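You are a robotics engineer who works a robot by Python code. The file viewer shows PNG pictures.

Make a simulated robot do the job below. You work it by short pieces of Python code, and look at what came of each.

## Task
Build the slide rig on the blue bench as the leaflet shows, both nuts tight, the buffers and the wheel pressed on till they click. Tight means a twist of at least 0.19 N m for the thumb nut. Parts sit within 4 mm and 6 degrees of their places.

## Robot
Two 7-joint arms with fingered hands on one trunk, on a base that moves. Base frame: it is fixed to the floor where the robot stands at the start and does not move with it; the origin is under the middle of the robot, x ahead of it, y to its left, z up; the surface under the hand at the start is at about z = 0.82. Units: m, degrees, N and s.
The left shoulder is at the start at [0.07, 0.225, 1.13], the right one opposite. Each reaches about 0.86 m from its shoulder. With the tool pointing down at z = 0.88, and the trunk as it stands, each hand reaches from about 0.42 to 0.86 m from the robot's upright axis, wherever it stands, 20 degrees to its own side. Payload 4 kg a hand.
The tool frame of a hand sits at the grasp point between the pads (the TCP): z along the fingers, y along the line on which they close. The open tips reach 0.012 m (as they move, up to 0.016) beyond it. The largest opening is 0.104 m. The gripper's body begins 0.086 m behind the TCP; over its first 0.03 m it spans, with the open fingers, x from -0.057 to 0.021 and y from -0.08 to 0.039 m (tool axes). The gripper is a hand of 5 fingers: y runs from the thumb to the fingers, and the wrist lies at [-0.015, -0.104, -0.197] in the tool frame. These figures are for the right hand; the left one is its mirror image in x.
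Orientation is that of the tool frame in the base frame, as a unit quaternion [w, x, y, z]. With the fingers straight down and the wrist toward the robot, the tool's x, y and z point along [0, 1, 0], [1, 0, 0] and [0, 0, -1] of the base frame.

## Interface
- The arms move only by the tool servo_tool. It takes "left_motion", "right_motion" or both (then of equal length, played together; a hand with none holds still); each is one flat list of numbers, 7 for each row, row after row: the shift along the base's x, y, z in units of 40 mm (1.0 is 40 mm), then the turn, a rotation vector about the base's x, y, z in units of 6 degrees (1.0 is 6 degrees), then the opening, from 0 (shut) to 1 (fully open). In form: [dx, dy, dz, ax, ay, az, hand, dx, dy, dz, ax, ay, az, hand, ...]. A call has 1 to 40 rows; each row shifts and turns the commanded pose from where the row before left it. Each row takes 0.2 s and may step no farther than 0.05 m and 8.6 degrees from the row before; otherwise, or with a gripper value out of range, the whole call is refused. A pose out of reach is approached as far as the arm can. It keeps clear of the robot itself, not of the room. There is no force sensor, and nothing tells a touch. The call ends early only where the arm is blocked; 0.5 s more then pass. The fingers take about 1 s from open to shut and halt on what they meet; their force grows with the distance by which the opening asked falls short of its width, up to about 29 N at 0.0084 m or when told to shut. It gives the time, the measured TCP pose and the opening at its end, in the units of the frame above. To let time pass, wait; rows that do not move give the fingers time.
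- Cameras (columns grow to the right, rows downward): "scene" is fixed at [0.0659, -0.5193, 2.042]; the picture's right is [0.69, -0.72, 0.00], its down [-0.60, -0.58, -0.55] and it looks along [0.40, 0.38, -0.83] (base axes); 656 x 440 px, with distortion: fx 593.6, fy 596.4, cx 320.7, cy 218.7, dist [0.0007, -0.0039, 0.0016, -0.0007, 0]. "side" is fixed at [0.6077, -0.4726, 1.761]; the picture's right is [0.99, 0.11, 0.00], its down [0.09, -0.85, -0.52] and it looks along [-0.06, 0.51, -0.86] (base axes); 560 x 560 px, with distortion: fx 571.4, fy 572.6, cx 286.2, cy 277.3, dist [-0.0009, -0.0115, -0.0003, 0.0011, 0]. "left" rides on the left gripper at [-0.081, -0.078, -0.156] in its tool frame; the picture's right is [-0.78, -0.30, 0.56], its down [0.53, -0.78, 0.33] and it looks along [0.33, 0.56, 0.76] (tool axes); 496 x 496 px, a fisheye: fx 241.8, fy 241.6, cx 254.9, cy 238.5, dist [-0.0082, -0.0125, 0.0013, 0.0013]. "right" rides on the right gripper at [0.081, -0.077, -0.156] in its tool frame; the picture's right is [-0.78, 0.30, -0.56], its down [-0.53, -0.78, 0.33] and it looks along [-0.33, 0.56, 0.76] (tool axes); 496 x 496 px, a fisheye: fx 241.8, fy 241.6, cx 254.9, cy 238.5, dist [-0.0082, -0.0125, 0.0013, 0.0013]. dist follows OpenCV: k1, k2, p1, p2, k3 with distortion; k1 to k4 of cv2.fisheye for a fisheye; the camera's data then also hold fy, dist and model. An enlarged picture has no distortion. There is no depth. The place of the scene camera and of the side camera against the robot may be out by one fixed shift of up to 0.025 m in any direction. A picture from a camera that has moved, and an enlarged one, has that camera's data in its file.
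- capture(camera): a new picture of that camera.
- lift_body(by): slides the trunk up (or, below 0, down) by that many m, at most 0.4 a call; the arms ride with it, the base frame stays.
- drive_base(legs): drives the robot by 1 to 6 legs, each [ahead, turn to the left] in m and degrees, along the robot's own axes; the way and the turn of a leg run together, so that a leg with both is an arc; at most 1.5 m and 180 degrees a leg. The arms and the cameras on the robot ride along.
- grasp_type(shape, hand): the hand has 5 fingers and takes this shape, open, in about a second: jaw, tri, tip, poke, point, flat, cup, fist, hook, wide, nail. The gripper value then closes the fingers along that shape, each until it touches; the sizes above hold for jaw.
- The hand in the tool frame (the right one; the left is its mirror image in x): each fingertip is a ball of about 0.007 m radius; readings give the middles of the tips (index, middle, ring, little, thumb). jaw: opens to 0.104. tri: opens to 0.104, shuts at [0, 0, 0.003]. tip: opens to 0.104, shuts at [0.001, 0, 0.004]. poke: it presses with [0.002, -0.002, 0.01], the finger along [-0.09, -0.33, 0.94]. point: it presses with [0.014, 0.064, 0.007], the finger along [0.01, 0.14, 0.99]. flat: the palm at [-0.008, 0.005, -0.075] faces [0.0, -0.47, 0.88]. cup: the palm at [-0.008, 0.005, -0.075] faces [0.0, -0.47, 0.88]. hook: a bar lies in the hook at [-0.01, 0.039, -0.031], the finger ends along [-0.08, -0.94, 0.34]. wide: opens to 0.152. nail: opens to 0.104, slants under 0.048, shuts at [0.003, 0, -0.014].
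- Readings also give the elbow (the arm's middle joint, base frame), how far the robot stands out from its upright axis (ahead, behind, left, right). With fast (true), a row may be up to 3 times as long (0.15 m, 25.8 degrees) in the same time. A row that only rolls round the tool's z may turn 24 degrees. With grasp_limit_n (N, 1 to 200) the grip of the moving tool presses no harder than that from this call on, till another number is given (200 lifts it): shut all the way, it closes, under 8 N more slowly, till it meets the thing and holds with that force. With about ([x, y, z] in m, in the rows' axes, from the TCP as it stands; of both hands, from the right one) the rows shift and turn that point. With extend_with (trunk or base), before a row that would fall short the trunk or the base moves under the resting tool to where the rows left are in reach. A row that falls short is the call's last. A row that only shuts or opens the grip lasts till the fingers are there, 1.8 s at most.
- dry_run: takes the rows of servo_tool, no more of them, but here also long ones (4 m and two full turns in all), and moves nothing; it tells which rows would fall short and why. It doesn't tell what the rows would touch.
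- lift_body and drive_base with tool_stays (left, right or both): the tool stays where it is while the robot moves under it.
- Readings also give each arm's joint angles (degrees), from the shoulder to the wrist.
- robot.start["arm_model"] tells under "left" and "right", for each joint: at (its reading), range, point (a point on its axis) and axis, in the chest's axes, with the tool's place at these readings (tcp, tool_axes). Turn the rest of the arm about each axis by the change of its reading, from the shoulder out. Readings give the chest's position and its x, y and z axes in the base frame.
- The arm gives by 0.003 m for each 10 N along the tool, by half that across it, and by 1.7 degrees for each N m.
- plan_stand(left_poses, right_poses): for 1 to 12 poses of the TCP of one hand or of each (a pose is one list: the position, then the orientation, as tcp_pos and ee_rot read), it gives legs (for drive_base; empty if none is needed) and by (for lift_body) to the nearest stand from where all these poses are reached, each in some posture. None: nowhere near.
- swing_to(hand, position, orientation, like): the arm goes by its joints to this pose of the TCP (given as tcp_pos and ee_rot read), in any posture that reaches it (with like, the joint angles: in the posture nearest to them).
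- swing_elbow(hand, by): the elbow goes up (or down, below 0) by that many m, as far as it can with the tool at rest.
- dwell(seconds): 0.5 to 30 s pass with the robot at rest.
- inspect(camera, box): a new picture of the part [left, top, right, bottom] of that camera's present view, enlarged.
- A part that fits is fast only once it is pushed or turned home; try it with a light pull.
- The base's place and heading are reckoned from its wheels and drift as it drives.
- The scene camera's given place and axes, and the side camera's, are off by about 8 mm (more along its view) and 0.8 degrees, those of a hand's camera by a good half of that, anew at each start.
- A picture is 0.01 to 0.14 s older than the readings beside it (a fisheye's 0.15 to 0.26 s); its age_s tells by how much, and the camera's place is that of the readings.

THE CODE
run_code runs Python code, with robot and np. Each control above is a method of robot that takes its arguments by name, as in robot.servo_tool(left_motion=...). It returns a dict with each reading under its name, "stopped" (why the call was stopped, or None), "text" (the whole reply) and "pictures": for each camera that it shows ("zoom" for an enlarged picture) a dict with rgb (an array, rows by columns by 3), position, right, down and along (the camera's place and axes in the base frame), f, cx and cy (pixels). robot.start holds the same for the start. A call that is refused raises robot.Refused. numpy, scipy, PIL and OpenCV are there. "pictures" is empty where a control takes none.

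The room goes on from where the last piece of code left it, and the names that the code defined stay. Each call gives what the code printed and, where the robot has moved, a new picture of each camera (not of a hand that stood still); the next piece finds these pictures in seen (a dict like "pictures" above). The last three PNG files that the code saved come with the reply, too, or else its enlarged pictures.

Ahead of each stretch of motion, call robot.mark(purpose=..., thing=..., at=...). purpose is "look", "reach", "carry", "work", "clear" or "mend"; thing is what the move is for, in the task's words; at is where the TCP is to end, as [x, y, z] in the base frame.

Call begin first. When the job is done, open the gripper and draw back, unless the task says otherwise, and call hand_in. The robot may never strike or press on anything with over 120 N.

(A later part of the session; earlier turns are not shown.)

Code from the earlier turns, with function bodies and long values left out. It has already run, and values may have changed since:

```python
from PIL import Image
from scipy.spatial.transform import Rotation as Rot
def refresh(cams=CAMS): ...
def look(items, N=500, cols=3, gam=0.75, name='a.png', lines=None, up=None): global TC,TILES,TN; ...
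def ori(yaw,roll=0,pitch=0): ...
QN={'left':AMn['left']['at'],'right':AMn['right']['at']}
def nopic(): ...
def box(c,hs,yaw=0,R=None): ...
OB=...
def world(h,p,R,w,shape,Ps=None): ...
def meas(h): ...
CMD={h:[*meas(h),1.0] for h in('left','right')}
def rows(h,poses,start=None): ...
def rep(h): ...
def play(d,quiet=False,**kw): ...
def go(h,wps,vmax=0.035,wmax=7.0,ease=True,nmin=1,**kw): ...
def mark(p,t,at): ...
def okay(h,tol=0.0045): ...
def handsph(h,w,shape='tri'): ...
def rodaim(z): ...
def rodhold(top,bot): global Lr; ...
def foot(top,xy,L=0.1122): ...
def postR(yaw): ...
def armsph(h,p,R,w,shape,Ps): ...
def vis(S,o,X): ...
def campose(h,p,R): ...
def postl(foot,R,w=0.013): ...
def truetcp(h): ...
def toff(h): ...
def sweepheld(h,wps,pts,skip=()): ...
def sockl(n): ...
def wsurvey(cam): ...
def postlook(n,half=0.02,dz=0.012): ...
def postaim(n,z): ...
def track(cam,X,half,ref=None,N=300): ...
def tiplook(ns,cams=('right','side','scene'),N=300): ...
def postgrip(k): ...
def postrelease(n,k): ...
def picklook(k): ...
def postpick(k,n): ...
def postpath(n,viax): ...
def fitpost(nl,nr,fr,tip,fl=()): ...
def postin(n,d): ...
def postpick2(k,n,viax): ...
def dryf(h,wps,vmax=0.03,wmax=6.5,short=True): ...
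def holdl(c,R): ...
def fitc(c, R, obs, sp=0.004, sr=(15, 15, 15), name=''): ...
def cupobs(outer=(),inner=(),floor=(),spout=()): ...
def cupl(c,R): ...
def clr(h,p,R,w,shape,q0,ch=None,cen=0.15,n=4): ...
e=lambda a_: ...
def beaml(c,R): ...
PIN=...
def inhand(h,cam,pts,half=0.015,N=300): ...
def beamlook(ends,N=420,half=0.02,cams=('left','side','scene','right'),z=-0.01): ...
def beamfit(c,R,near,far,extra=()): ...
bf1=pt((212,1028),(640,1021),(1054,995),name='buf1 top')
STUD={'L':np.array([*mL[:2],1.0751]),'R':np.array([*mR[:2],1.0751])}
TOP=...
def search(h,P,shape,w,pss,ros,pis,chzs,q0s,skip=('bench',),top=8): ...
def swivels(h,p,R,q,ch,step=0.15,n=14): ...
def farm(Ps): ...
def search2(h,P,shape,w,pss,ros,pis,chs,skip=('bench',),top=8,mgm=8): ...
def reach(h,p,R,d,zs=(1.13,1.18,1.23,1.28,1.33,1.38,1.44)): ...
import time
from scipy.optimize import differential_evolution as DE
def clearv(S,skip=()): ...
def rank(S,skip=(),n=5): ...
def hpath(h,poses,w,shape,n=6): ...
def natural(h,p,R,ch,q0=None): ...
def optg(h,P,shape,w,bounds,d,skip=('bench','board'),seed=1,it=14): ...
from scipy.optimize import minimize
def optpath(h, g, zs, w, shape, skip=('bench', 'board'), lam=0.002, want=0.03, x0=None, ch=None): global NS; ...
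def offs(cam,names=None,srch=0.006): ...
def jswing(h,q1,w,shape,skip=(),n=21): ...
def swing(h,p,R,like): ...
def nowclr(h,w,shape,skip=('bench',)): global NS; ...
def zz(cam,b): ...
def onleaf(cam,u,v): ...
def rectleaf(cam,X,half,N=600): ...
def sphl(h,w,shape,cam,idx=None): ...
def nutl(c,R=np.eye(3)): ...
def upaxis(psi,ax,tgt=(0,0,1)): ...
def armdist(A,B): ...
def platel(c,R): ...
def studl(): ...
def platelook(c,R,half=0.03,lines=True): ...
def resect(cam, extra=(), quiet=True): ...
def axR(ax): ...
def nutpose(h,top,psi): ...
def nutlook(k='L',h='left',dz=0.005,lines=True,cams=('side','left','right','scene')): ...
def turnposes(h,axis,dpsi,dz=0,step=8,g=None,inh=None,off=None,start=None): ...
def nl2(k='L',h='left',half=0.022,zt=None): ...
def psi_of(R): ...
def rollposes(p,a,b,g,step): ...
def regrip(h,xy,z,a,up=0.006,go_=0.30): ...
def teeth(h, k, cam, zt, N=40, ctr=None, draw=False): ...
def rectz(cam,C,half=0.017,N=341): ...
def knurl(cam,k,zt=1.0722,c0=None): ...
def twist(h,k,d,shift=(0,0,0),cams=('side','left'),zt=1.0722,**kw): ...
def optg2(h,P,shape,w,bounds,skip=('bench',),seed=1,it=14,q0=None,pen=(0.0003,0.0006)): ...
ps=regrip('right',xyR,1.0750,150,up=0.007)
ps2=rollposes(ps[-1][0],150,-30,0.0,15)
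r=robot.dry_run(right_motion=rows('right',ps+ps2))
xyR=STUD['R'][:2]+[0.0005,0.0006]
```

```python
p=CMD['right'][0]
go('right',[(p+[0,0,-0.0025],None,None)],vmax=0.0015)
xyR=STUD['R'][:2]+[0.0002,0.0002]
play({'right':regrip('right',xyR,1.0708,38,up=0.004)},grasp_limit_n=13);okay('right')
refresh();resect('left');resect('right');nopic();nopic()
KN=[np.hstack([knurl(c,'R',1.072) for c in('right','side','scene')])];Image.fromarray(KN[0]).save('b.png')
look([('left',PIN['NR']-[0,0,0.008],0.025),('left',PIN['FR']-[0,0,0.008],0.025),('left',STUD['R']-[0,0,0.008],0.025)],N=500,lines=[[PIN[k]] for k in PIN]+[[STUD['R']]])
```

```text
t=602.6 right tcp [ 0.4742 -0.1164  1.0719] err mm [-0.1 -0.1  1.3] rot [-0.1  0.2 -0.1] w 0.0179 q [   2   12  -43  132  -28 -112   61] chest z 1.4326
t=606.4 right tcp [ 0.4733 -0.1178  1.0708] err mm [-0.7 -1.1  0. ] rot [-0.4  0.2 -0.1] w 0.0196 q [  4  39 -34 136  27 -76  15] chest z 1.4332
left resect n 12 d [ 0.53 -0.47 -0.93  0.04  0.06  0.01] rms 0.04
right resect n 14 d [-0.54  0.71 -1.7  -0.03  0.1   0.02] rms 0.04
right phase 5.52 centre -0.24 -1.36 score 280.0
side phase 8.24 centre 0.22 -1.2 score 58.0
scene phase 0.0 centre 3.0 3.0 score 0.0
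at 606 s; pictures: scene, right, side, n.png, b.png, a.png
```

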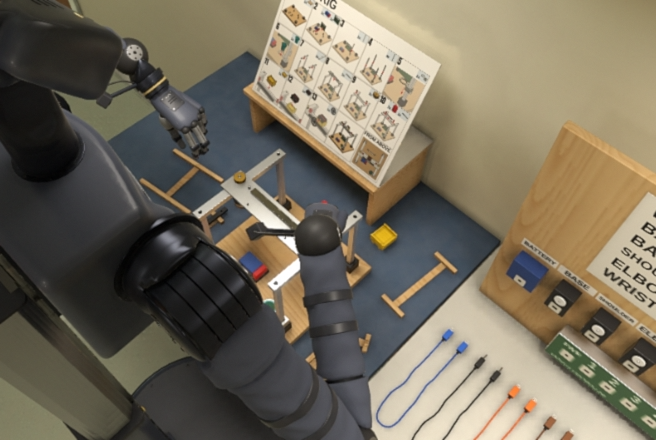

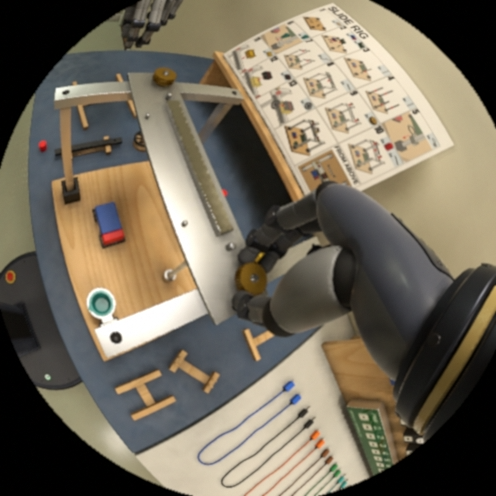

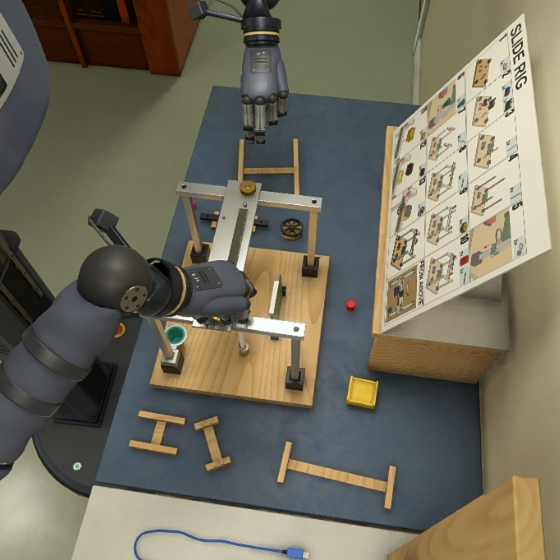

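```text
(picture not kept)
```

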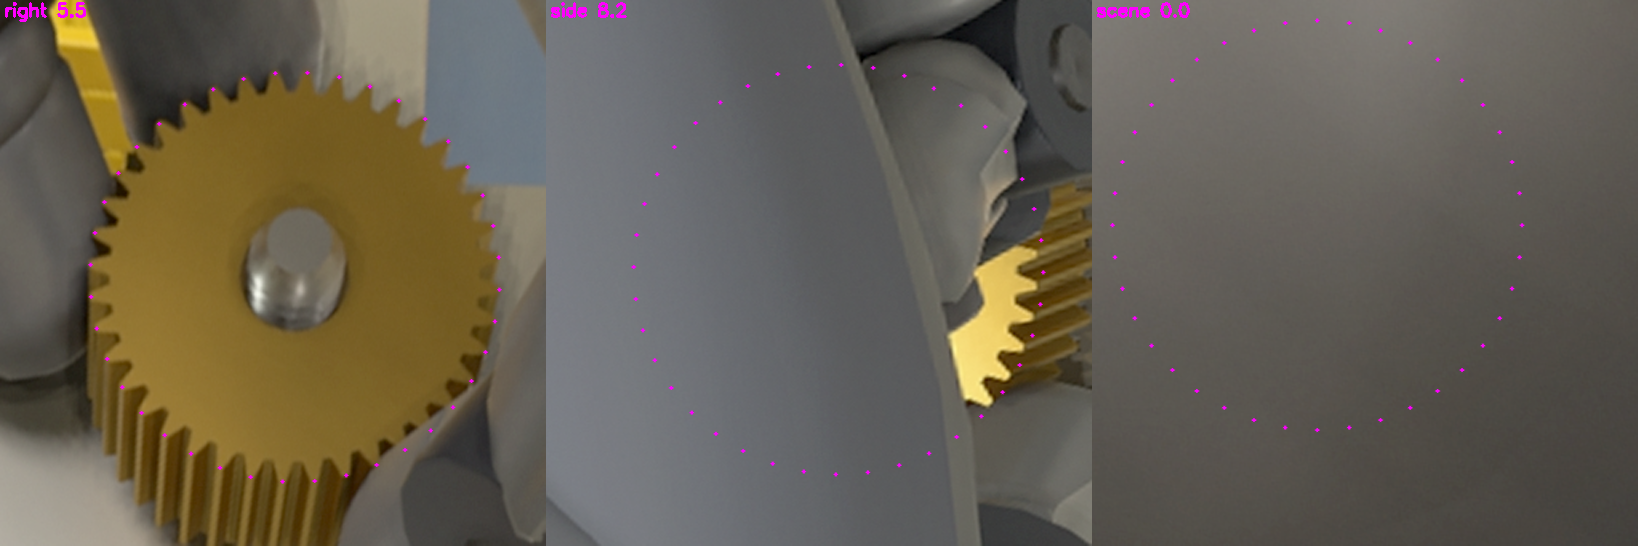

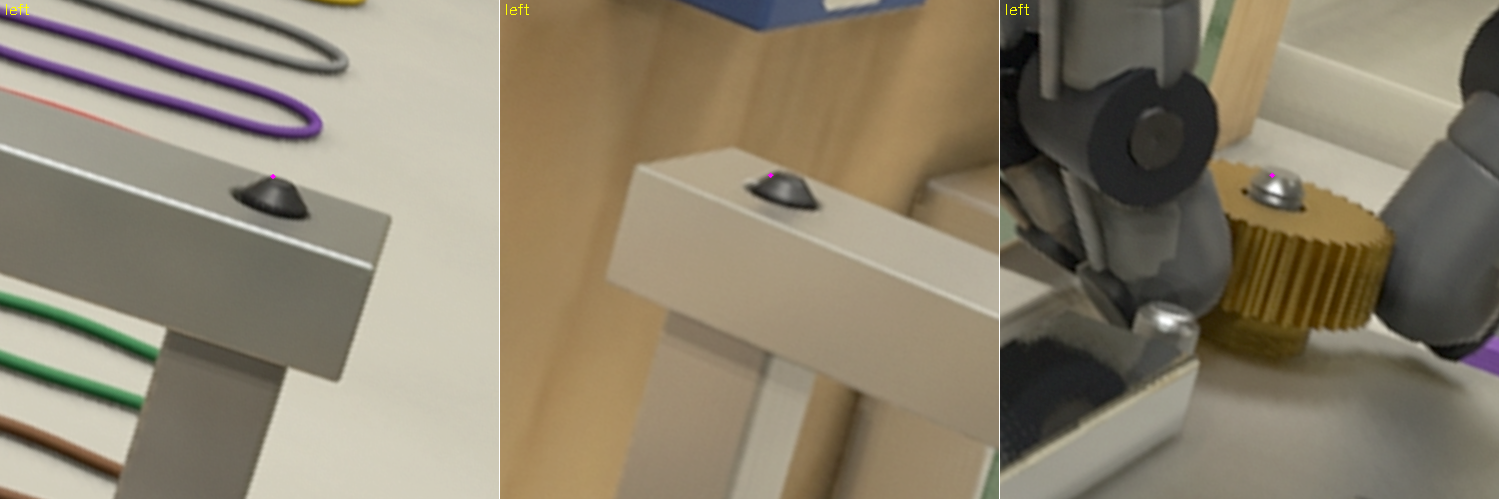

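```python
go('right',[(None,None,0.0)],grasp_limit_n=24,quiet=True)
KN=[]
twist('right','R',-13.5,(0,0.0006,-0.001),cams=('right',),zt=1.072)
twist('right','R',-13.5,(0,0,0),cams=('right',),zt=1.072)
o=offs('side',['W0','W2','W4','W7','W8','W9']);nopic();nopic()
Image.fromarray(np.hstack(KN)).save('a.png')
```

```text
t=608.1 right tcp [ 0.4738 -0.1173  1.0708] err mm [-0.2 -1.2  1. ] rot [ 0.1  0.2 -0.2] w 0.0157 q [  1  34 -34 138  14 -82  26] chest z 1.4332
right resect n 10 d [ 0.19  2.35 -1.28  0.49 -0.31 -0.91] rms 0.08
psi 24.5
right phase 7.0 centre 0.94 -0.49 score 148.4
t=609.3 right tcp [ 0.4746 -0.1158  1.0698] err mm [0.6 0.3 0. ] rot [-0.   0.2 -0. ] w 0.0157 q [ -1  27 -36 139   2 -89  35] chest z 1.4332
right resect n 11 d [ 1.66  1.65 -0.24 -0.21  0.04  0.05] rms 0.03
psi 11.0
right phase 1.23 centre 1.34 -1.54 score 125.8
side W0:0.73[-0.1, -0.1, 0.0] W2:0.92[-0.0, -0.1, 0.0] W7:0.95[0.1, 0.0, -0.0] W8:0.95[0.0, 0.0, -0.0]
at 609 s; pictures: scene, right, side, n.png, a.png
```

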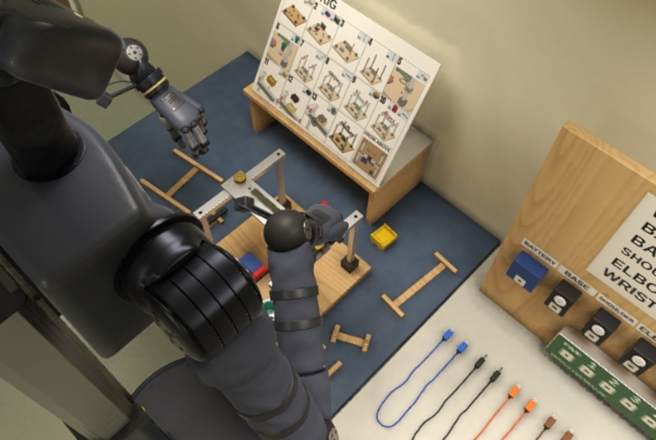

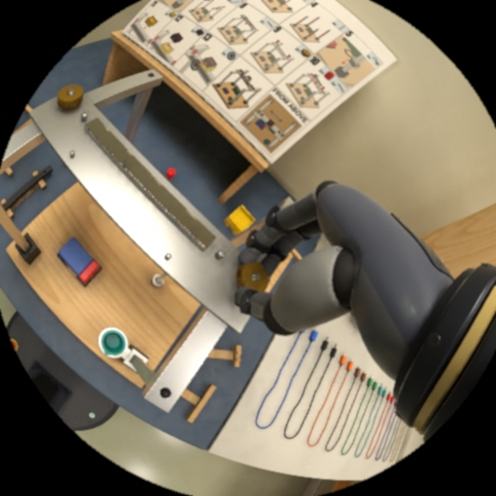

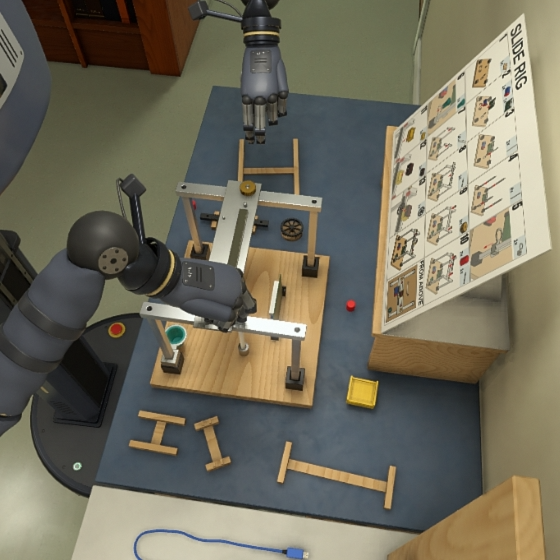

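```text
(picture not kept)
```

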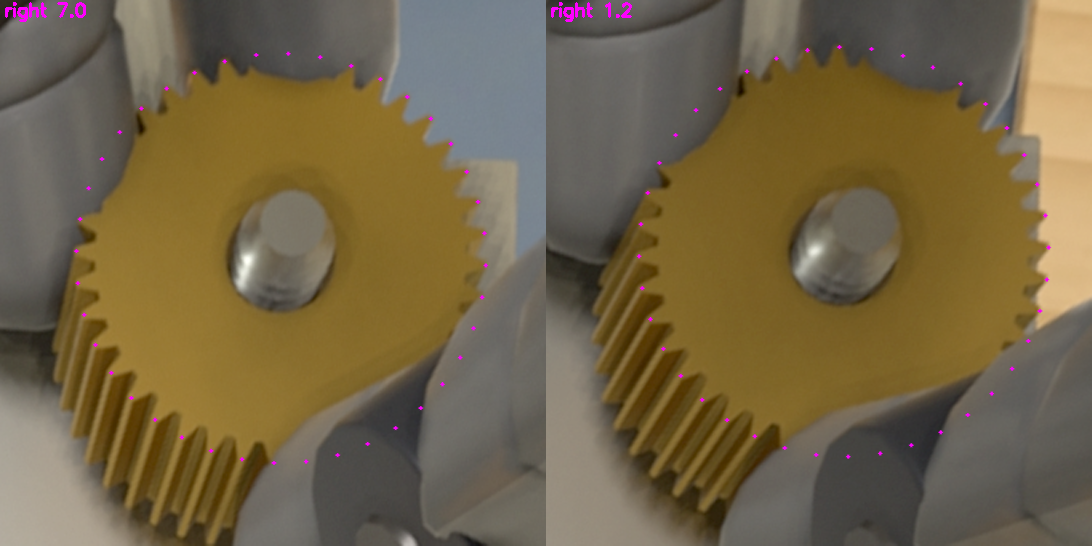

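```python
def roterr(h): return np.degrees(Rot.from_matrix(meas(h)[1]@CMD[h][1].T).as_rotvec())[2]
KN=[]
for i in range(3):
    twist('right','R',-13.5,(-0.0002,0.0002,0),cams=('right',),zt=1.072)
    if roterr('right')>0.5: break
o=offs('side',['W0','W2','W4','W7','W8','W9']);nopic();nopic()
Image.fromarray(np.hstack(KN)).save('a.png')
```

```text
t=610.3 right tcp [ 0.4743 -0.1153  1.0698] err mm [0.5 0.6 0. ] rot [-0.2  0.2  0.1] w 0.0158 q [ -1  21 -38 138 -10 -97  43] chest z 1.4333
right resect n 7 d [ 0.01  1.15 -1.59  0.36 -0.09 -0.17] rms 0.07
psi -2.5
right phase 7.16 centre 1.1 -0.53 score 104.5
t=611.2 right tcp [ 0.4753 -0.1144  1.0714] err mm [1.7 1.3 1.6] rot [0.  0.  0.2] w 0.0158 q [  -2   15  -40  136  -21 -103   50] chest z 1.4328
right resect n 2 d [-0.01  0.24 -0.41  0.1  -0.11 -1.41] rms 0.53
psi -16.0
right phase 4.5 centre 2.53 -0.65 score 116.6
t=612.2 right tcp [ 0.4754 -0.1146  1.0716] err mm [2.  0.9 1.8] rot [-0.2  0.1  0.2] w 0.0155 q [  -2    9  -41  133  -31 -109   56] chest z 1.4349
right resect n 3 d [ 0.64  0.41 -0.36 -0.01  0.12 -0.12] rms 0.03
psi -29.5
right phase 5.42 centre 0.32 -2.13 score 200.2
side W0:0.73[-0.1, -0.0, 0.0] W2:0.92[-0.0, -0.1, 0.0] W7:0.95[0.1, -0.0, 0.0] W8:0.95[-0.0, 0.0, 0.0]
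at 612 s; pictures: scene, right, side, n.png, a.png
```

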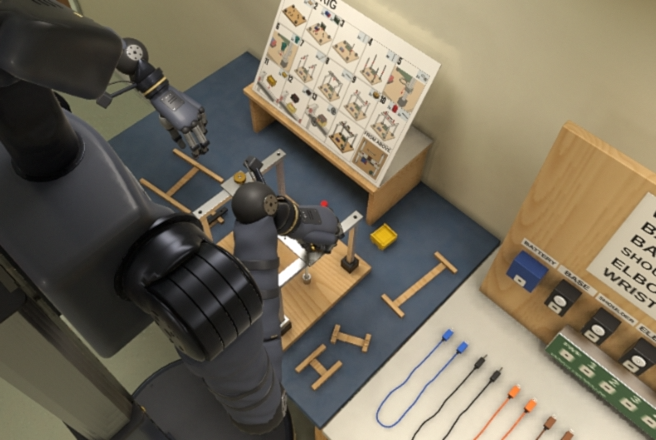

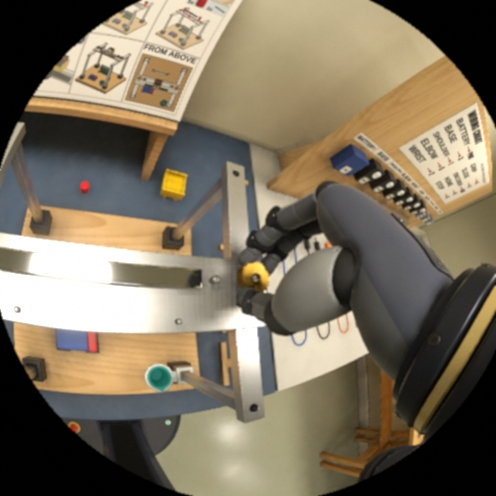

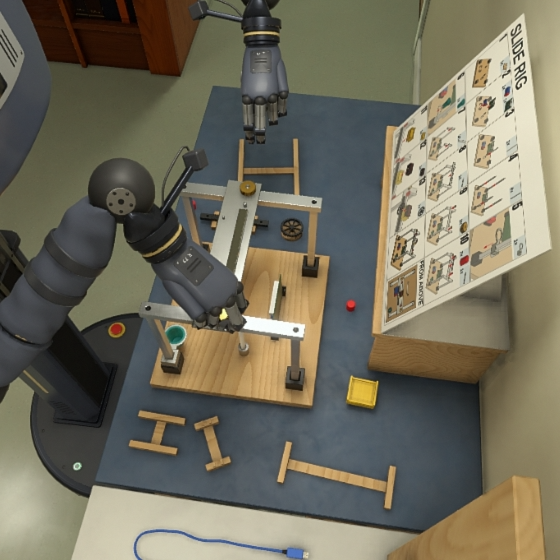

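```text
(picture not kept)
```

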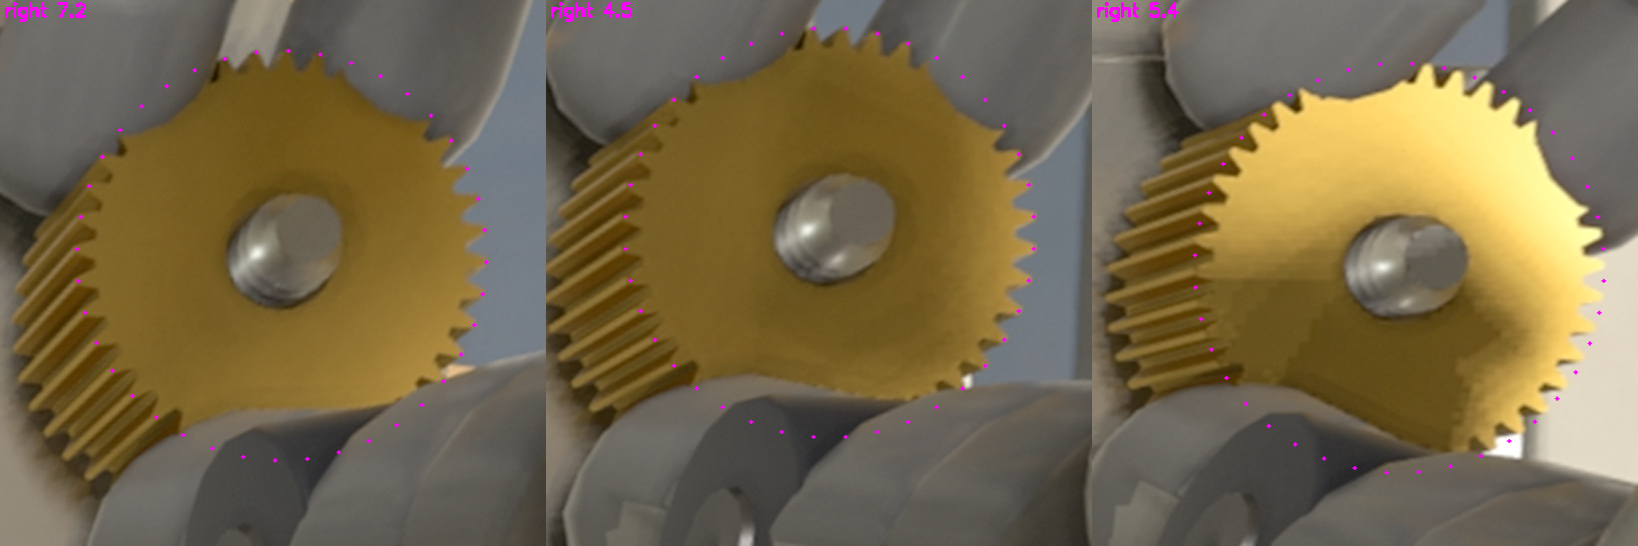

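```python
print('gripping',round(roterr('right'),2))
ps=regrip('right',xyR,1.0703,25,up=0.003)
play({'right':ps[:1]},quiet=True);print('open',round(roterr('right'),2))
play({'right':ps[1:]});okay('right')
refresh();resect('right');KN=[knurl('right','R',1.072)]
for i in range(3):
    twist('right','R',-6.5 if i else -13.5,(0,0.0002,-0.0004),cams=('right',),zt=1.072)
    if roterr('right')>0.55: break
o=offs('side',['W0','W2','W4','W7','W8','W9']);nopic();nopic()
Image.fromarray(np.hstack(KN)).save('a.png')
```

```text
gripping 0.17
open 0.17
t=616.5 right tcp [ 0.4753 -0.1177  1.0694] err mm [ 1.3 -1.  -0.9] rot [-0.2 -0.  -0.2] w 0.0189 q [  1  34 -34 138  14 -82  26] chest z 1.4348
right resect n 14 d [ 0.21  2.12 -2.32  0.09  0.05 -0.03] rms 0.04
right phase 1.0 centre -0.53 -1.07 score 266.4
t=617.6 right tcp [ 0.4734 -0.1165  1.0718] err mm [-0.6 -0.   1.9] rot [-0.3  0.2  0.1] w 0.0166 q [ -1  27 -36 139   2 -89  34] chest z 1.4349
right resect n 11 d [-0.36  0.26 -0.99  0.05  0.01  0.06] rms 0.04
psi 11.5
right phase 7.2 centre 0.38 -1.34 score 160.5
t=618.5 right tcp [ 0.4744 -0.1159  1.0702] err mm [0.4 0.4 0.7] rot [-0.1  0.2 -0.1] w 0.0152 q [ -2  24 -36 138  -4 -92  38] chest z 1.4349
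right resect n 9 d [ 0.91  1.07 -0.75 -0.12  0.11  0.17] rms 0.04
psi 5.0
right phase 2.44 centre -0.07 -1.04 score 136.4
t=619.3 right tcp [ 0.4739 -0.1159  1.0701] err mm [-0.1  0.2  1. ] rot [0. 0. 0.] w 0.0153 q [ -2  22 -37 138 -10 -95  42] chest z 1.4349
right resect n 7 d [-0.01  2.59 -0.81  0.27 -0.05 -0.6 ] rms 0.08
psi -1.5
right phase 4.7 centre 0.91 -0.41 score 123.1
side W0:0.73[-0.2, -0.1, 0.0] W2:0.92[-0.0, -0.1, 0.0] W7:0.95[0.1, -0.0, 0.0] W8:0.96[-0.0, 0.0, 0.0]
at 619 s; pictures: scene, right, side, n.png
```

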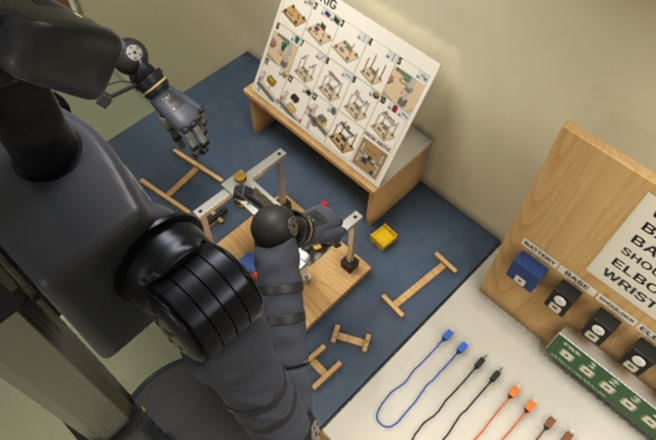

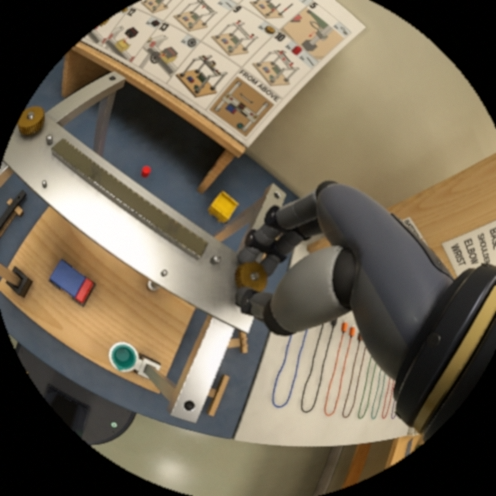

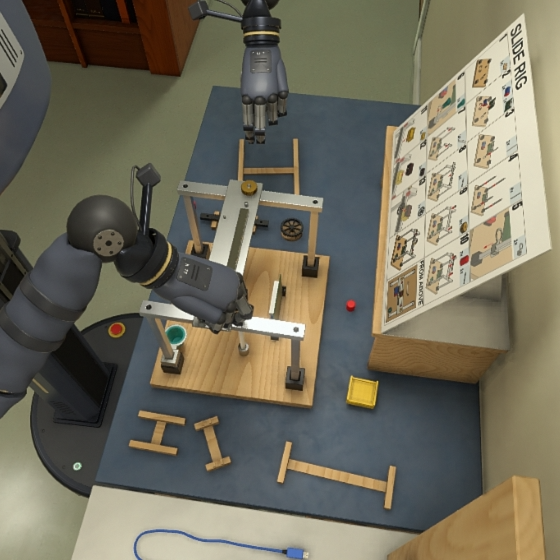

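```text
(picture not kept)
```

```python
KN=[]
for d in(-13.5,-6.5,-6.5,-6.5):
    twist('right','R',d,(0,0,0),cams=('right',),zt=1.072)
    if roterr('right')>0.55: break
o=offs('side',['W0','W2','W4','W7','W8','W9']);nopic();nopic()
Image.fromarray(np.hstack(KN)).save('k.png')
look([('side',PIN[k],0.02) for k in PIN]+[('left',STUD['R']-[0,0,0.008],0.02),('left',STUD['L']-[0,0,0.008],0.02),('left',PIN['NR']-[0,0,0.008],0.02),('left',PIN['FR']-[0,0,0.008],0.02)],N=400,cols=4,lines=[[PIN[k]] for k in PIN]+[[STUD[k]] for k in STUD],name='b.png')
```

```text
t=620.4 right tcp [ 0.4727 -0.1157  1.0685] err mm [-1.3  0.4 -0.6] rot [ 0.1 -0.1  0.3] w 0.0153 q [  -3   15  -39  136  -21 -102   48] chest z 1.4349
right resect n 5 d [ 0.81  1.   -0.72 -0.02  0.03 -0.07] rms 0.04
psi -15.0
right phase 2.44 centre -0.17 -0.43 score 125.6
t=621.7 right tcp [ 0.4743 -0.1165  1.0697] err mm [ 0.3 -0.4  0.6] rot [-0.1 -0.1  0.5] w 0.0151 q [  -3   12  -40  135  -26 -105   52] chest z 1.4326
right resect n 4 d [ 0.24  1.66 -0.6  -0.16  0.    0.05] rms 0.05
psi -21.5
right phase 5.23 centre 0.44 -0.62 score 184.5
t=622.4 right tcp [ 0.4744 -0.1165  1.0698] err mm [ 0.4 -0.4  0.7] rot [-0.2  0.3  0.4] w 0.0155 q [  -2   10  -40  133  -30 -109   55] chest z 1.4325
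right resect n 2 d [ 0.42 -0.33 -1.31  0.02 -0.12  0.14] rms 0.05
psi -28.0
right phase 8.04 centre -0.22 -0.99 score 189.0
t=623.3 right tcp [ 0.4752 -0.1172  1.0701] err mm [ 1.2 -1.1  1. ] rot [-0.3  0.3  0.6] w 0.0155 q [  -2    7  -40  131  -34 -111   58] chest z 1.4325
right resect n 3 d [-0.19  0.93 -1.21 -0.03 -0.07 -0.35] rms 0.05
psi -34.5
right phase 0.1 centre 1.4 -1.53 score 124.1
side W0:0.73[-0.1, -0.1, 0.0] W2:0.92[-0.0, -0.1, 0.0] W7:0.94[0.1, -0.0, 0.0] W8:0.95[-0.0, 0.0, 0.0]
at 623 s; pictures: scene, right, side, a.png, n.png, b.png
```

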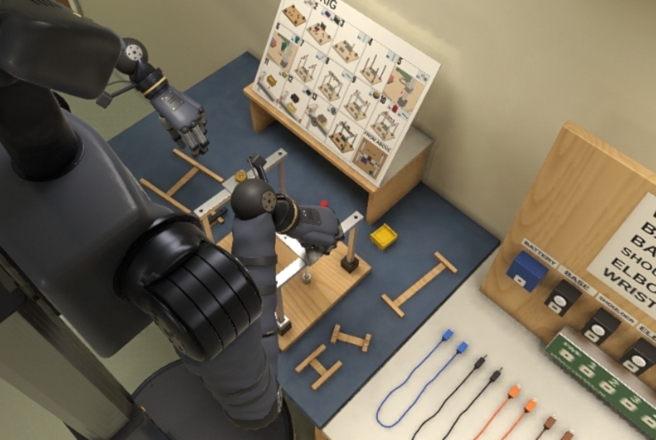

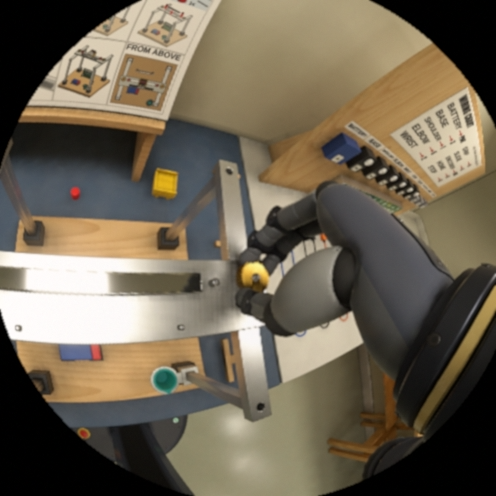

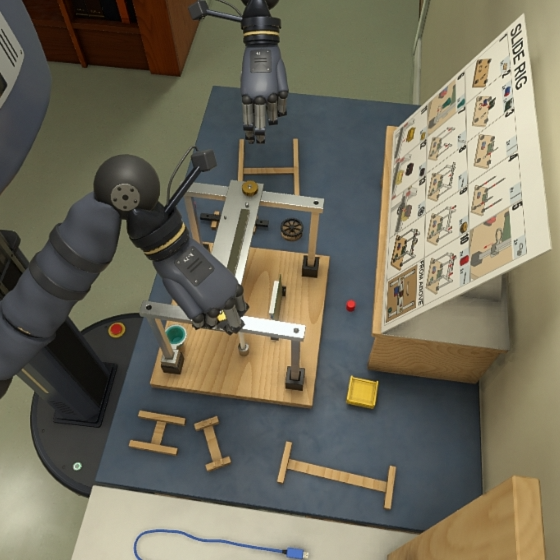

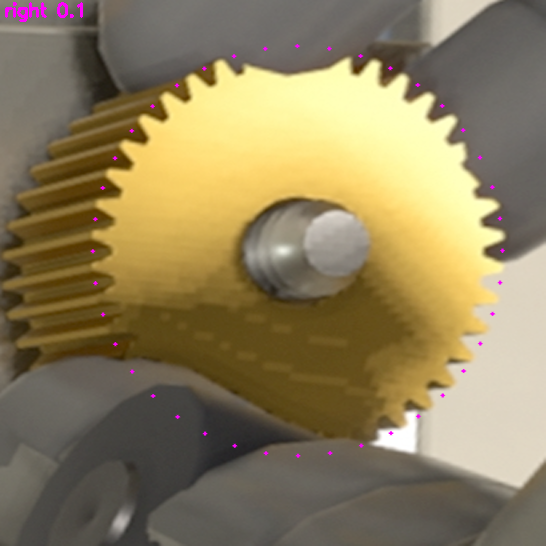

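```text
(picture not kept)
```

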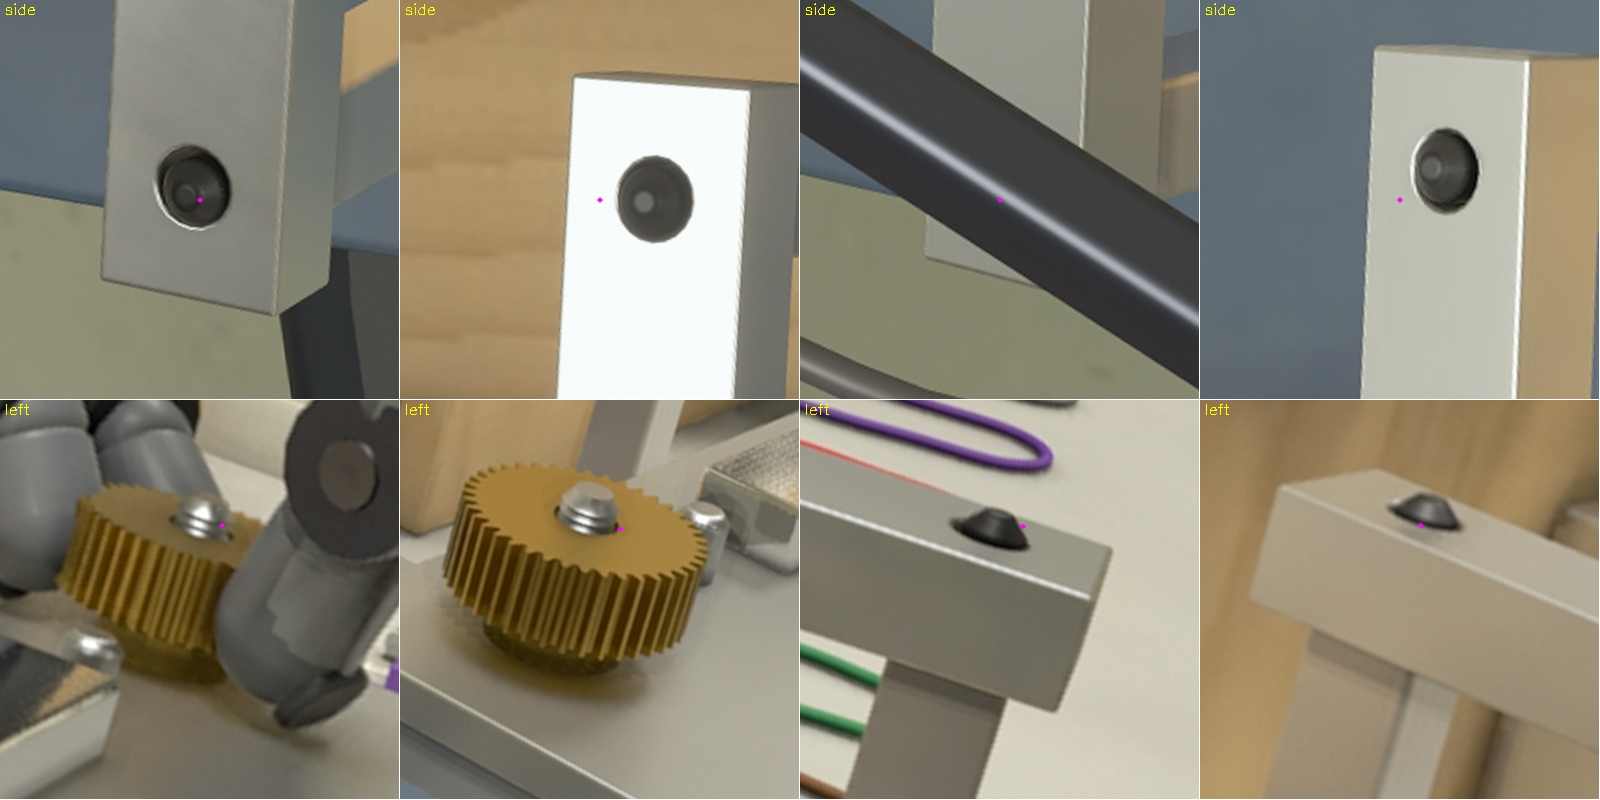

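```python
KN=[]
twist('right','R',-6.0,(0,0,0),cams=('right',),zt=1.072);print('gripping',round(roterr('right'),2))
mark('clear','thumb nut',[0.56,-0.26,1.08])
go('right',[(None,None,0.28)]);print('open',round(roterr('right'),2))
p=CMD['right'][0];go('right',[(p+[0,0,0.03],None,0.3)],vmax=0.015,grasp_limit_n=12)
OB['nutR']=TOP['nutR']
refresh();resect('left');nopic();nopic();Image.fromarray(np.hstack(KN)).save('b.png')
look([('side',PIN[k],0.02) for k in PIN]+[('left',STUD['R']-[0,0,0.008],0.02),('left',STUD['L']-[0,0,0.008],0.02),('left',PIN['NL']-[0,0,0.008],0.02),('left',PIN['FL']-[0,0,0.008],0.02)],N=400,cols=4,lines=[[PIN[k]] for k in PIN]+[[STUD[k]] for k in STUD])
```

```text
t=624.1 right tcp [ 0.475  -0.1171  1.07  ] err mm [ 1.  -1.   0.9] rot [-0.3  0.   0.5] w 0.0151 q [  -2    4  -40  130  -38 -114   61] chest z 1.4325
right resect n 3 d [-0.4   0.   -0.16  0.1   0.   -0.16] rms 0.05
psi -40.5
right phase 6.17 centre -0.23 -1.47 score 120.5
gripping 0.45
t=625.4 right tcp [ 0.4738 -0.1179  1.07  ] err mm [-0.2 -1.8  0.9] rot [-0.1  0.2  0. ] w 0.0319 q [  -1    4  -40  129  -38 -114   62] chest z 1.4325
open 0.04
t=626.8 right tcp [ 0.4734 -0.1184  1.0977] err mm [-0.6 -2.3 -1.4] rot [-0.1  0.2  0. ] w 0.0304 q [  -2   -2  -37  132  -44 -115   52] chest z 1.4345
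left resect n 12 d [ 0.95  0.52 -0.86 -0.06  0.06  0.05] rms 0.05
at 627 s; pictures: scene, right, side, n.png, b.png, a.png
```

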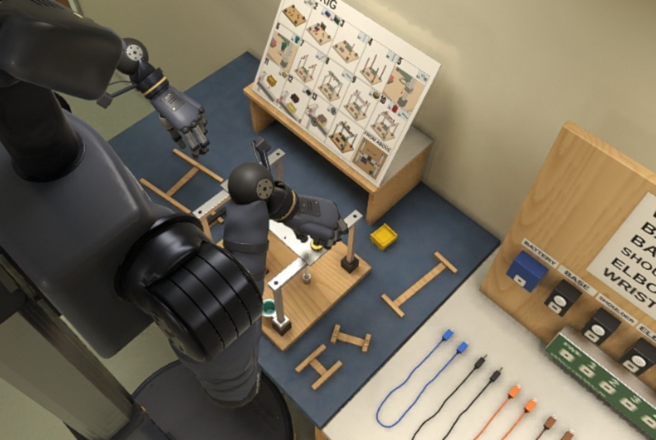

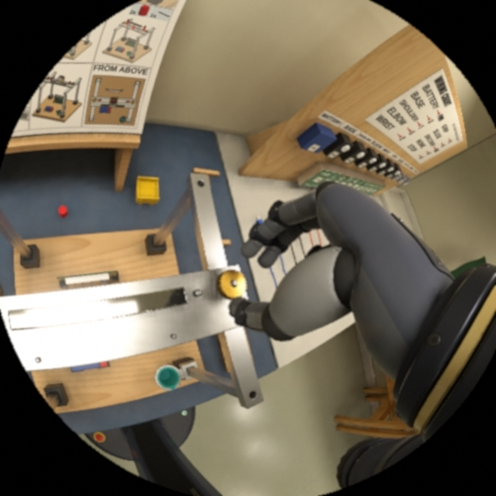

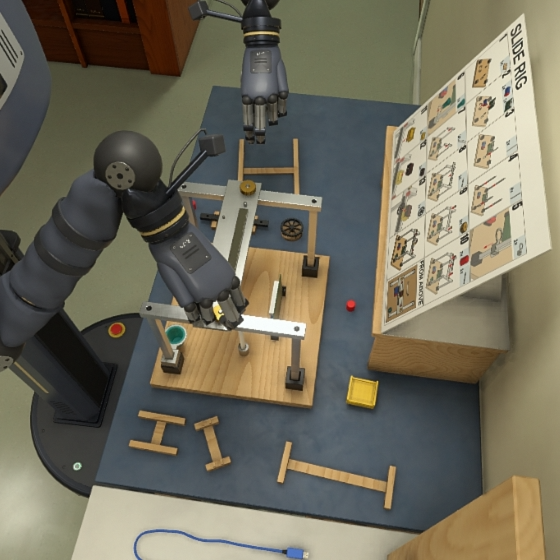

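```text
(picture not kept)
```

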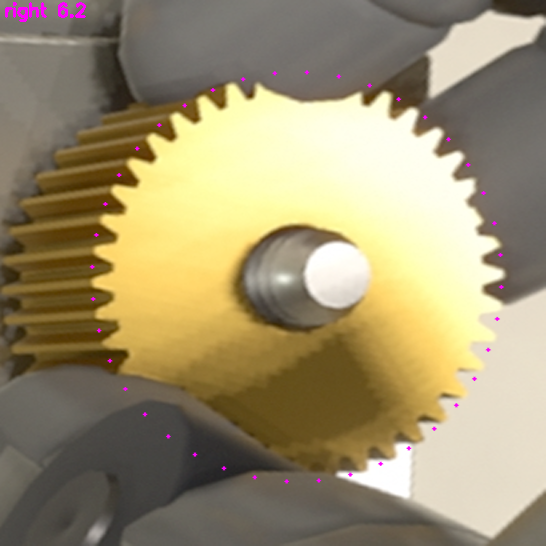

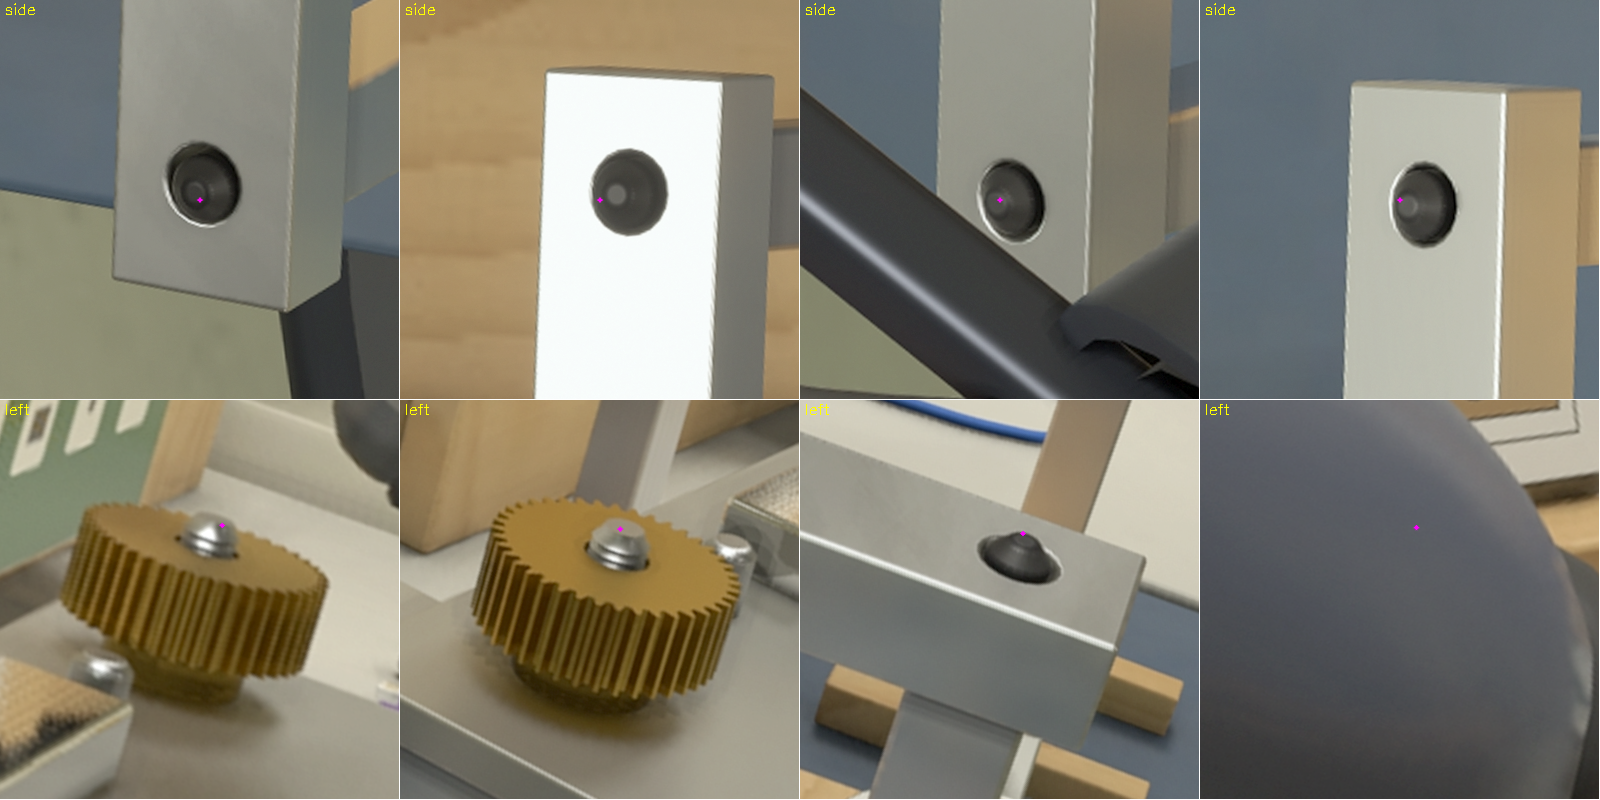

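```python
OB.pop('buf1',None);PF=np.array(bf1)-[0,0,0.006]
def optg3(h,P,shape,w,bounds,skip=('bench',),seed=1,it=12,pen=(0.0001,0.0004)):
    d=0.1107
    def ev(x):
        R=ori(*x[:3]);p=P-R@[0,0,0.0035];c=clearv(world(h,p,R,w,shape),skip)[1].min()
        if c<0.004: return c-0.1,None
        sw=[(min(clearv(farm(Ps),skip)[1].min(),mg*0.0015),q,mg,Ps) for q,mg,Ps in swivels(h,p,R,QN[h],np.array([d,0,x[3]]),step=0.3,n=7)]
        if not sw: return -0.09,None
        b=max(sw,key=lambda a:a[0]);return min(c,b[0]),b
    r=DE(lambda x:-ev(x)[0]+pen[0]*abs(x[1])+pen[1]*abs(x[2]),bounds,seed=seed,maxiter=it,popsize=9,polish=False);x=r.x;R=ori(*x[:3]);p=P-R@[0,0,0.0035];c,b=ev(x)
    print(h,x.round(2),round(c*1000),rank(world(h,p,R,w,shape),('bench',),4),*( (b[1].round(0),round(b[2]),rank(farm(b[3]),n=2)) if b else ()));return x
t0=time.time()
optg3('left',PF,'tip',0.026,[(-20,60),(-20,25),(-14,14),(1.2,1.44)])
optg3('right',PF,'tip',0.026,[(-60,30),(-25,25),(-14,14),(1.2,1.44)])
optg3('left',PF,'tip',0.026,[(-110,-40),(-25,25),(-18,10),(1.1,1.44)])
print(time.time()-t0)
```

```text
left [29.59 15.42 -3.04  1.32] 22 [(22, 'shelf', 16), (22, 'beamR', 26), (23, 'psFR', 26), (23, 'board', 11)] [  75.   -7. -132.   61.   59.  -75.  114.] 15 [(23, 'top', 3), (24, 'beamR', 0)]
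right [-31.94  12.27   9.33   1.23] 22 [(22, 'shelf', 16), (22, 'beamL', 26), (23, 'psFL', 28), (24, 'board', 11)] [  90.    1. -126.   82.   60.  -60.  134.] 21 [(23, 'beamR', 4), (24, 'beamL', 0)]
left [-61.79  -3.09 -17.3    1.29] 15 [(15, 'psFL', 24), (15, 'shelf', 24), (26, 'board', 12), (29, 'sFL', 13)] [ 56.  34. -90.  78. 110. -17. -49.] 54 [(39, 'shelf', 0), (44, 'psFL', 0)]
38.39212989807129
at 627 s; pictures: none, as the robot has not moved
```

```python
gF=(29,13,1);RF=ori(*gF);pF=PF-RF@[0,0,0.0035];NS=1000
for g_ in[(29.6,15.4,-3),(29,13,1),(30,10,5),(33,8,7)]:
    R=ori(*g_);p=PF-R@[0,0,0.0035];print(g_,rank(world('left',p,R,0.028,'tip'),('bench',),4))
    for z in(1.24,1.30,1.35):
        sw=sorted(swivels('left',p,R,QN['left'],np.array([0.1107,0,z]),step=0.2),key=lambda a:a[0][2])[:7]
        print('   ',z,[(round(q[2]),round(m),rank(farm(Ps),n=1)[0][0]) for q,m,Ps in sw])
```

```text
(29.6, 15.4, -3) [(22, 'shelf', 16), (22, 'beamR', 26), (22, 'board', 11), (23, 'psFR', 26)]
    1.24 [(-141, 6, 24), (-135, 12, 24), (-128, 19, 18), (-122, 22, 8), (-115, 25, -4), (-109, 22, -16), (-102, 18, -28)]
    1.3 [(-139, 8, 24), (-132, 15, 24), (-125, 19, 19), (-118, 22, 8), (-111, 23, -2), (-104, 25, -12), (-97, 23, -23)]
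    1.35 [(-142, 5, 24), (-135, 12, 22), (-127, 16, 19), (-120, 18, 14), (-113, 20, 5), (-106, 21, -5), (-98, 22, -16)]
(29, 13, 1) [(14, 'shelf', 27), (24, 'board', 11), (26, 'leaf', 27), (32, 'legR', 27)]
    1.24 [(-143, 4, 36), (-137, 10, 30), (-130, 17, 20), (-124, 23, 10), (-117, 26, -1), (-110, 26, -10), (-103, 23, -19)]
    1.3 [(-143, 4, 36), (-136, 11, 32), (-130, 17, 23), (-123, 22, 14), (-116, 24, 5), (-108, 26, -3), (-101, 27, -11)]
    1.35 [(-140, 7, 34), (-133, 14, 32), (-126, 19, 24), (-118, 21, 16), (-111, 22, 9), (-104, 23, 0), (-96, 24, -10)]
(30, 10, 5) [(2, 'shelf', 27), (12, 'leaf', 27), (21, 'legR', 27), (25, 'board', 10)]
    1.24 [(-139, 8, 29), (-133, 14, 21), (-126, 21, 13), (-119, 27, 5), (-113, 29, -5), (-106, 28, -15), (-99, 24, -24)]
    1.3 [(-141, 6, 33), (-134, 13, 26), (-127, 20, 19), (-120, 25, 12), (-113, 27, 3), (-106, 28, -6), (-99, 29, -14)]
    1.35 [(-138, 9, 32), (-131, 16, 26), (-124, 21, 20), (-116, 23, 14), (-109, 25, 7), (-101, 26, 0), (-94, 26, -7)]
(33, 8, 7) [(-4, 'shelf', 27), (2, 'leaf', 27), (14, 'legR', 27), (25, 'board', 10)]
    1.24 [(-139, 8, 26), (-132, 15, 18), (-125, 22, 10), (-118, 28, 3), (-111, 30, -5), (-104, 28, -14), (-97, 25, -23)]
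    1.3 [(-141, 6, 30), (-134, 13, 23), (-127, 20, 16), (-120, 26, 9), (-113, 28, 3), (-105, 29, -4), (-98, 30, -13)]
    1.35 [(-137, 10, 30), (-130, 17, 23), (-123, 22, 18), (-115, 24, 12), (-108, 26, 7), (-100, 27, 0), (-93, 27, -7)]
at 627 s; pictures: none, as the robot has not moved
```

```python
gF=(29,14.5,-1);RF=ori(*gF);pF=PF-RF@[0,0,0.0035];CHF=np.array([0.1107,0,1.35])
print(rank(world('left',pF,RF,0.028,'tip'),('bench',),4))
OB['buf1']=box([bf1[0],bf1[1],0.8295],[0.006,0.006,0.0085])
def optpath2(h,g,zs,w,shape,ch,q3,skip=('bench','board','buf1'),want=0.028,lam=0.002):
    g=np.array(g,float);sc=np.array([0.01,0.01,5,5,5]);Wt=np.array([0.015 if h=='left' else -0.015,-0.104,-0.197])
    def poses(x):
        x=x.reshape(-1,5)*sc;return [(g[:3],ori(*g[3:]))]+[(np.array([g[0]+a[0],g[1]+a[1],z]),ori(*(g[3:]+a[2:]))) for a,z in zip(x,zs)]
    EL=[]
    for p,R in poses(np.zeros(5*len(zs))):
        sw=swivels(h,p,R,QN[h],ch,step=0.1,n=25);EL.append(min(sw,key=lambda a:abs(a[0][2]-q3))[2][3])
    def f(x):
        P=poses(x);S=hpath(h,P,w,shape,7);F=[]
        for i in range(len(P)-1):
            for a in(0,0.33,0.66):
                W=(1-a)*(P[i][0]+P[i][1]@Wt)+a*(P[i+1][0]+P[i+1][1]@Wt);E=(1-a)*EL[i]+a*EL[i+1];F+=[[*(W+(E-W)*t),0.042+0.012*t] for t in np.linspace(0.1,0.6,6)]
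        d=clearv(np.vstack([S,F]),skip)[1];X=np.vstack([np.zeros(5),x.reshape(-1,5)])
        return (np.maximum(want-d,0)**4).sum()/0.01**4*0.02+lam*(np.diff(X,axis=0)**2).sum()*10
    r=minimize(f,np.zeros(5*len(zs)),method='L-BFGS-B',options=dict(maxiter=60));X=r.x.reshape(-1,5)*sc;global NS;NS=len(handsph(h,w,shape));P=poses(r.x)
    for i,(a,z) in enumerate(zip(X,zs)): print(P[i+1][0].round(4),(g[3:]+a[2:]).round(1),rank(hpath(h,P[i:i+2],w,shape,12),('bench',),4))
    NS=1000;return P
PATHF=optpath2('left',[*(pF+[0,0,0.018]),*gF],[0.875,0.91,0.97,1.10],0.03,'tip',CHF,-128)
for p,R in [(pF,RF)]+PATHF:
    sw=sorted(swivels('left',p,R,QN['left'],CHF,step=0.2),key=lambda a:a[0][2])[:7]
    print(p.round(3),[(round(q[2]),round(m),rank(farm(Ps),n=1)[0][0]) for q,m,Ps in sw])
```

```text
[(20, 'shelf', 16), (23, 'board', 11), (27, 'beamR', 26), (29, 'psFR', 26)]
[0.6014 0.0172 0.875 ] [44.1  9.   8.1] [(5, 'shelf', 16), (8, 'buf1', 0), (15, 'board', 10), (19, 'psFL', 8)]
[0.6055 0.0112 0.91  ] [45.2 10.7  9.5] [(19, 'psFL', 8), (20, 'beamR', 27), (22, 'board', 0), (24, 'psFR', 27)]
[0.6057 0.0098 0.97  ] [45.2 11.   9.3] [(26, 'psFL', 8), (27, 'beamL', 21), (29, 'shelf', 15), (32, 'beamR', 28)]
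[0.6057 0.0094 1.1   ] [45.2 11.   9.3] [(24, 'beamL', 8), (28, 'psFL', 8), (42, 'shelf', 2), (50, 'leaf', 3)]
[0.668 0.042 0.835] [(-141, 6, 29), (-134, 13, 27), (-127, 17, 24), (-119, 19, 17), (-112, 21, 8), (-105, 22, -2), (-97, 23, -13)]
[0.668 0.042 0.853] [(-141, 6, 28), (-134, 13, 28), (-127, 18, 28), (-120, 20, 28), (-113, 22, 21), (-106, 23, 11), (-98, 24, 1)]
[0.601 0.017 0.875] [(-143, 4, 26), (-137, 10, 26), (-131, 16, 26), (-124, 21, 26), (-117, 23, 26), (-111, 25, 26), (-104, 23, 25)]
[0.605 0.011 0.91 ] [(-142, 5, 44), (-136, 11, 44), (-130, 17, 44), (-123, 20, 44), (-117, 23, 44), (-110, 25, 44), (-103, 20, 44)]
[0.606 0.01  0.97 ] [(-140, 7, 94), (-134, 13, 94), (-128, 18, 94), (-122, 21, 94), (-116, 24, 94), (-109, 21, 94), (-103, 16, 94)]
[0.606 0.009 1.1  ] [(-142, 5, 213), (-136, 11, 213), (-131, 16, 213), (-125, 20, 213), (-119, 23, 213), (-113, 22, 213), (-107, 16, 213)]
at 627 s; pictures: none, as the robot has not moved
```

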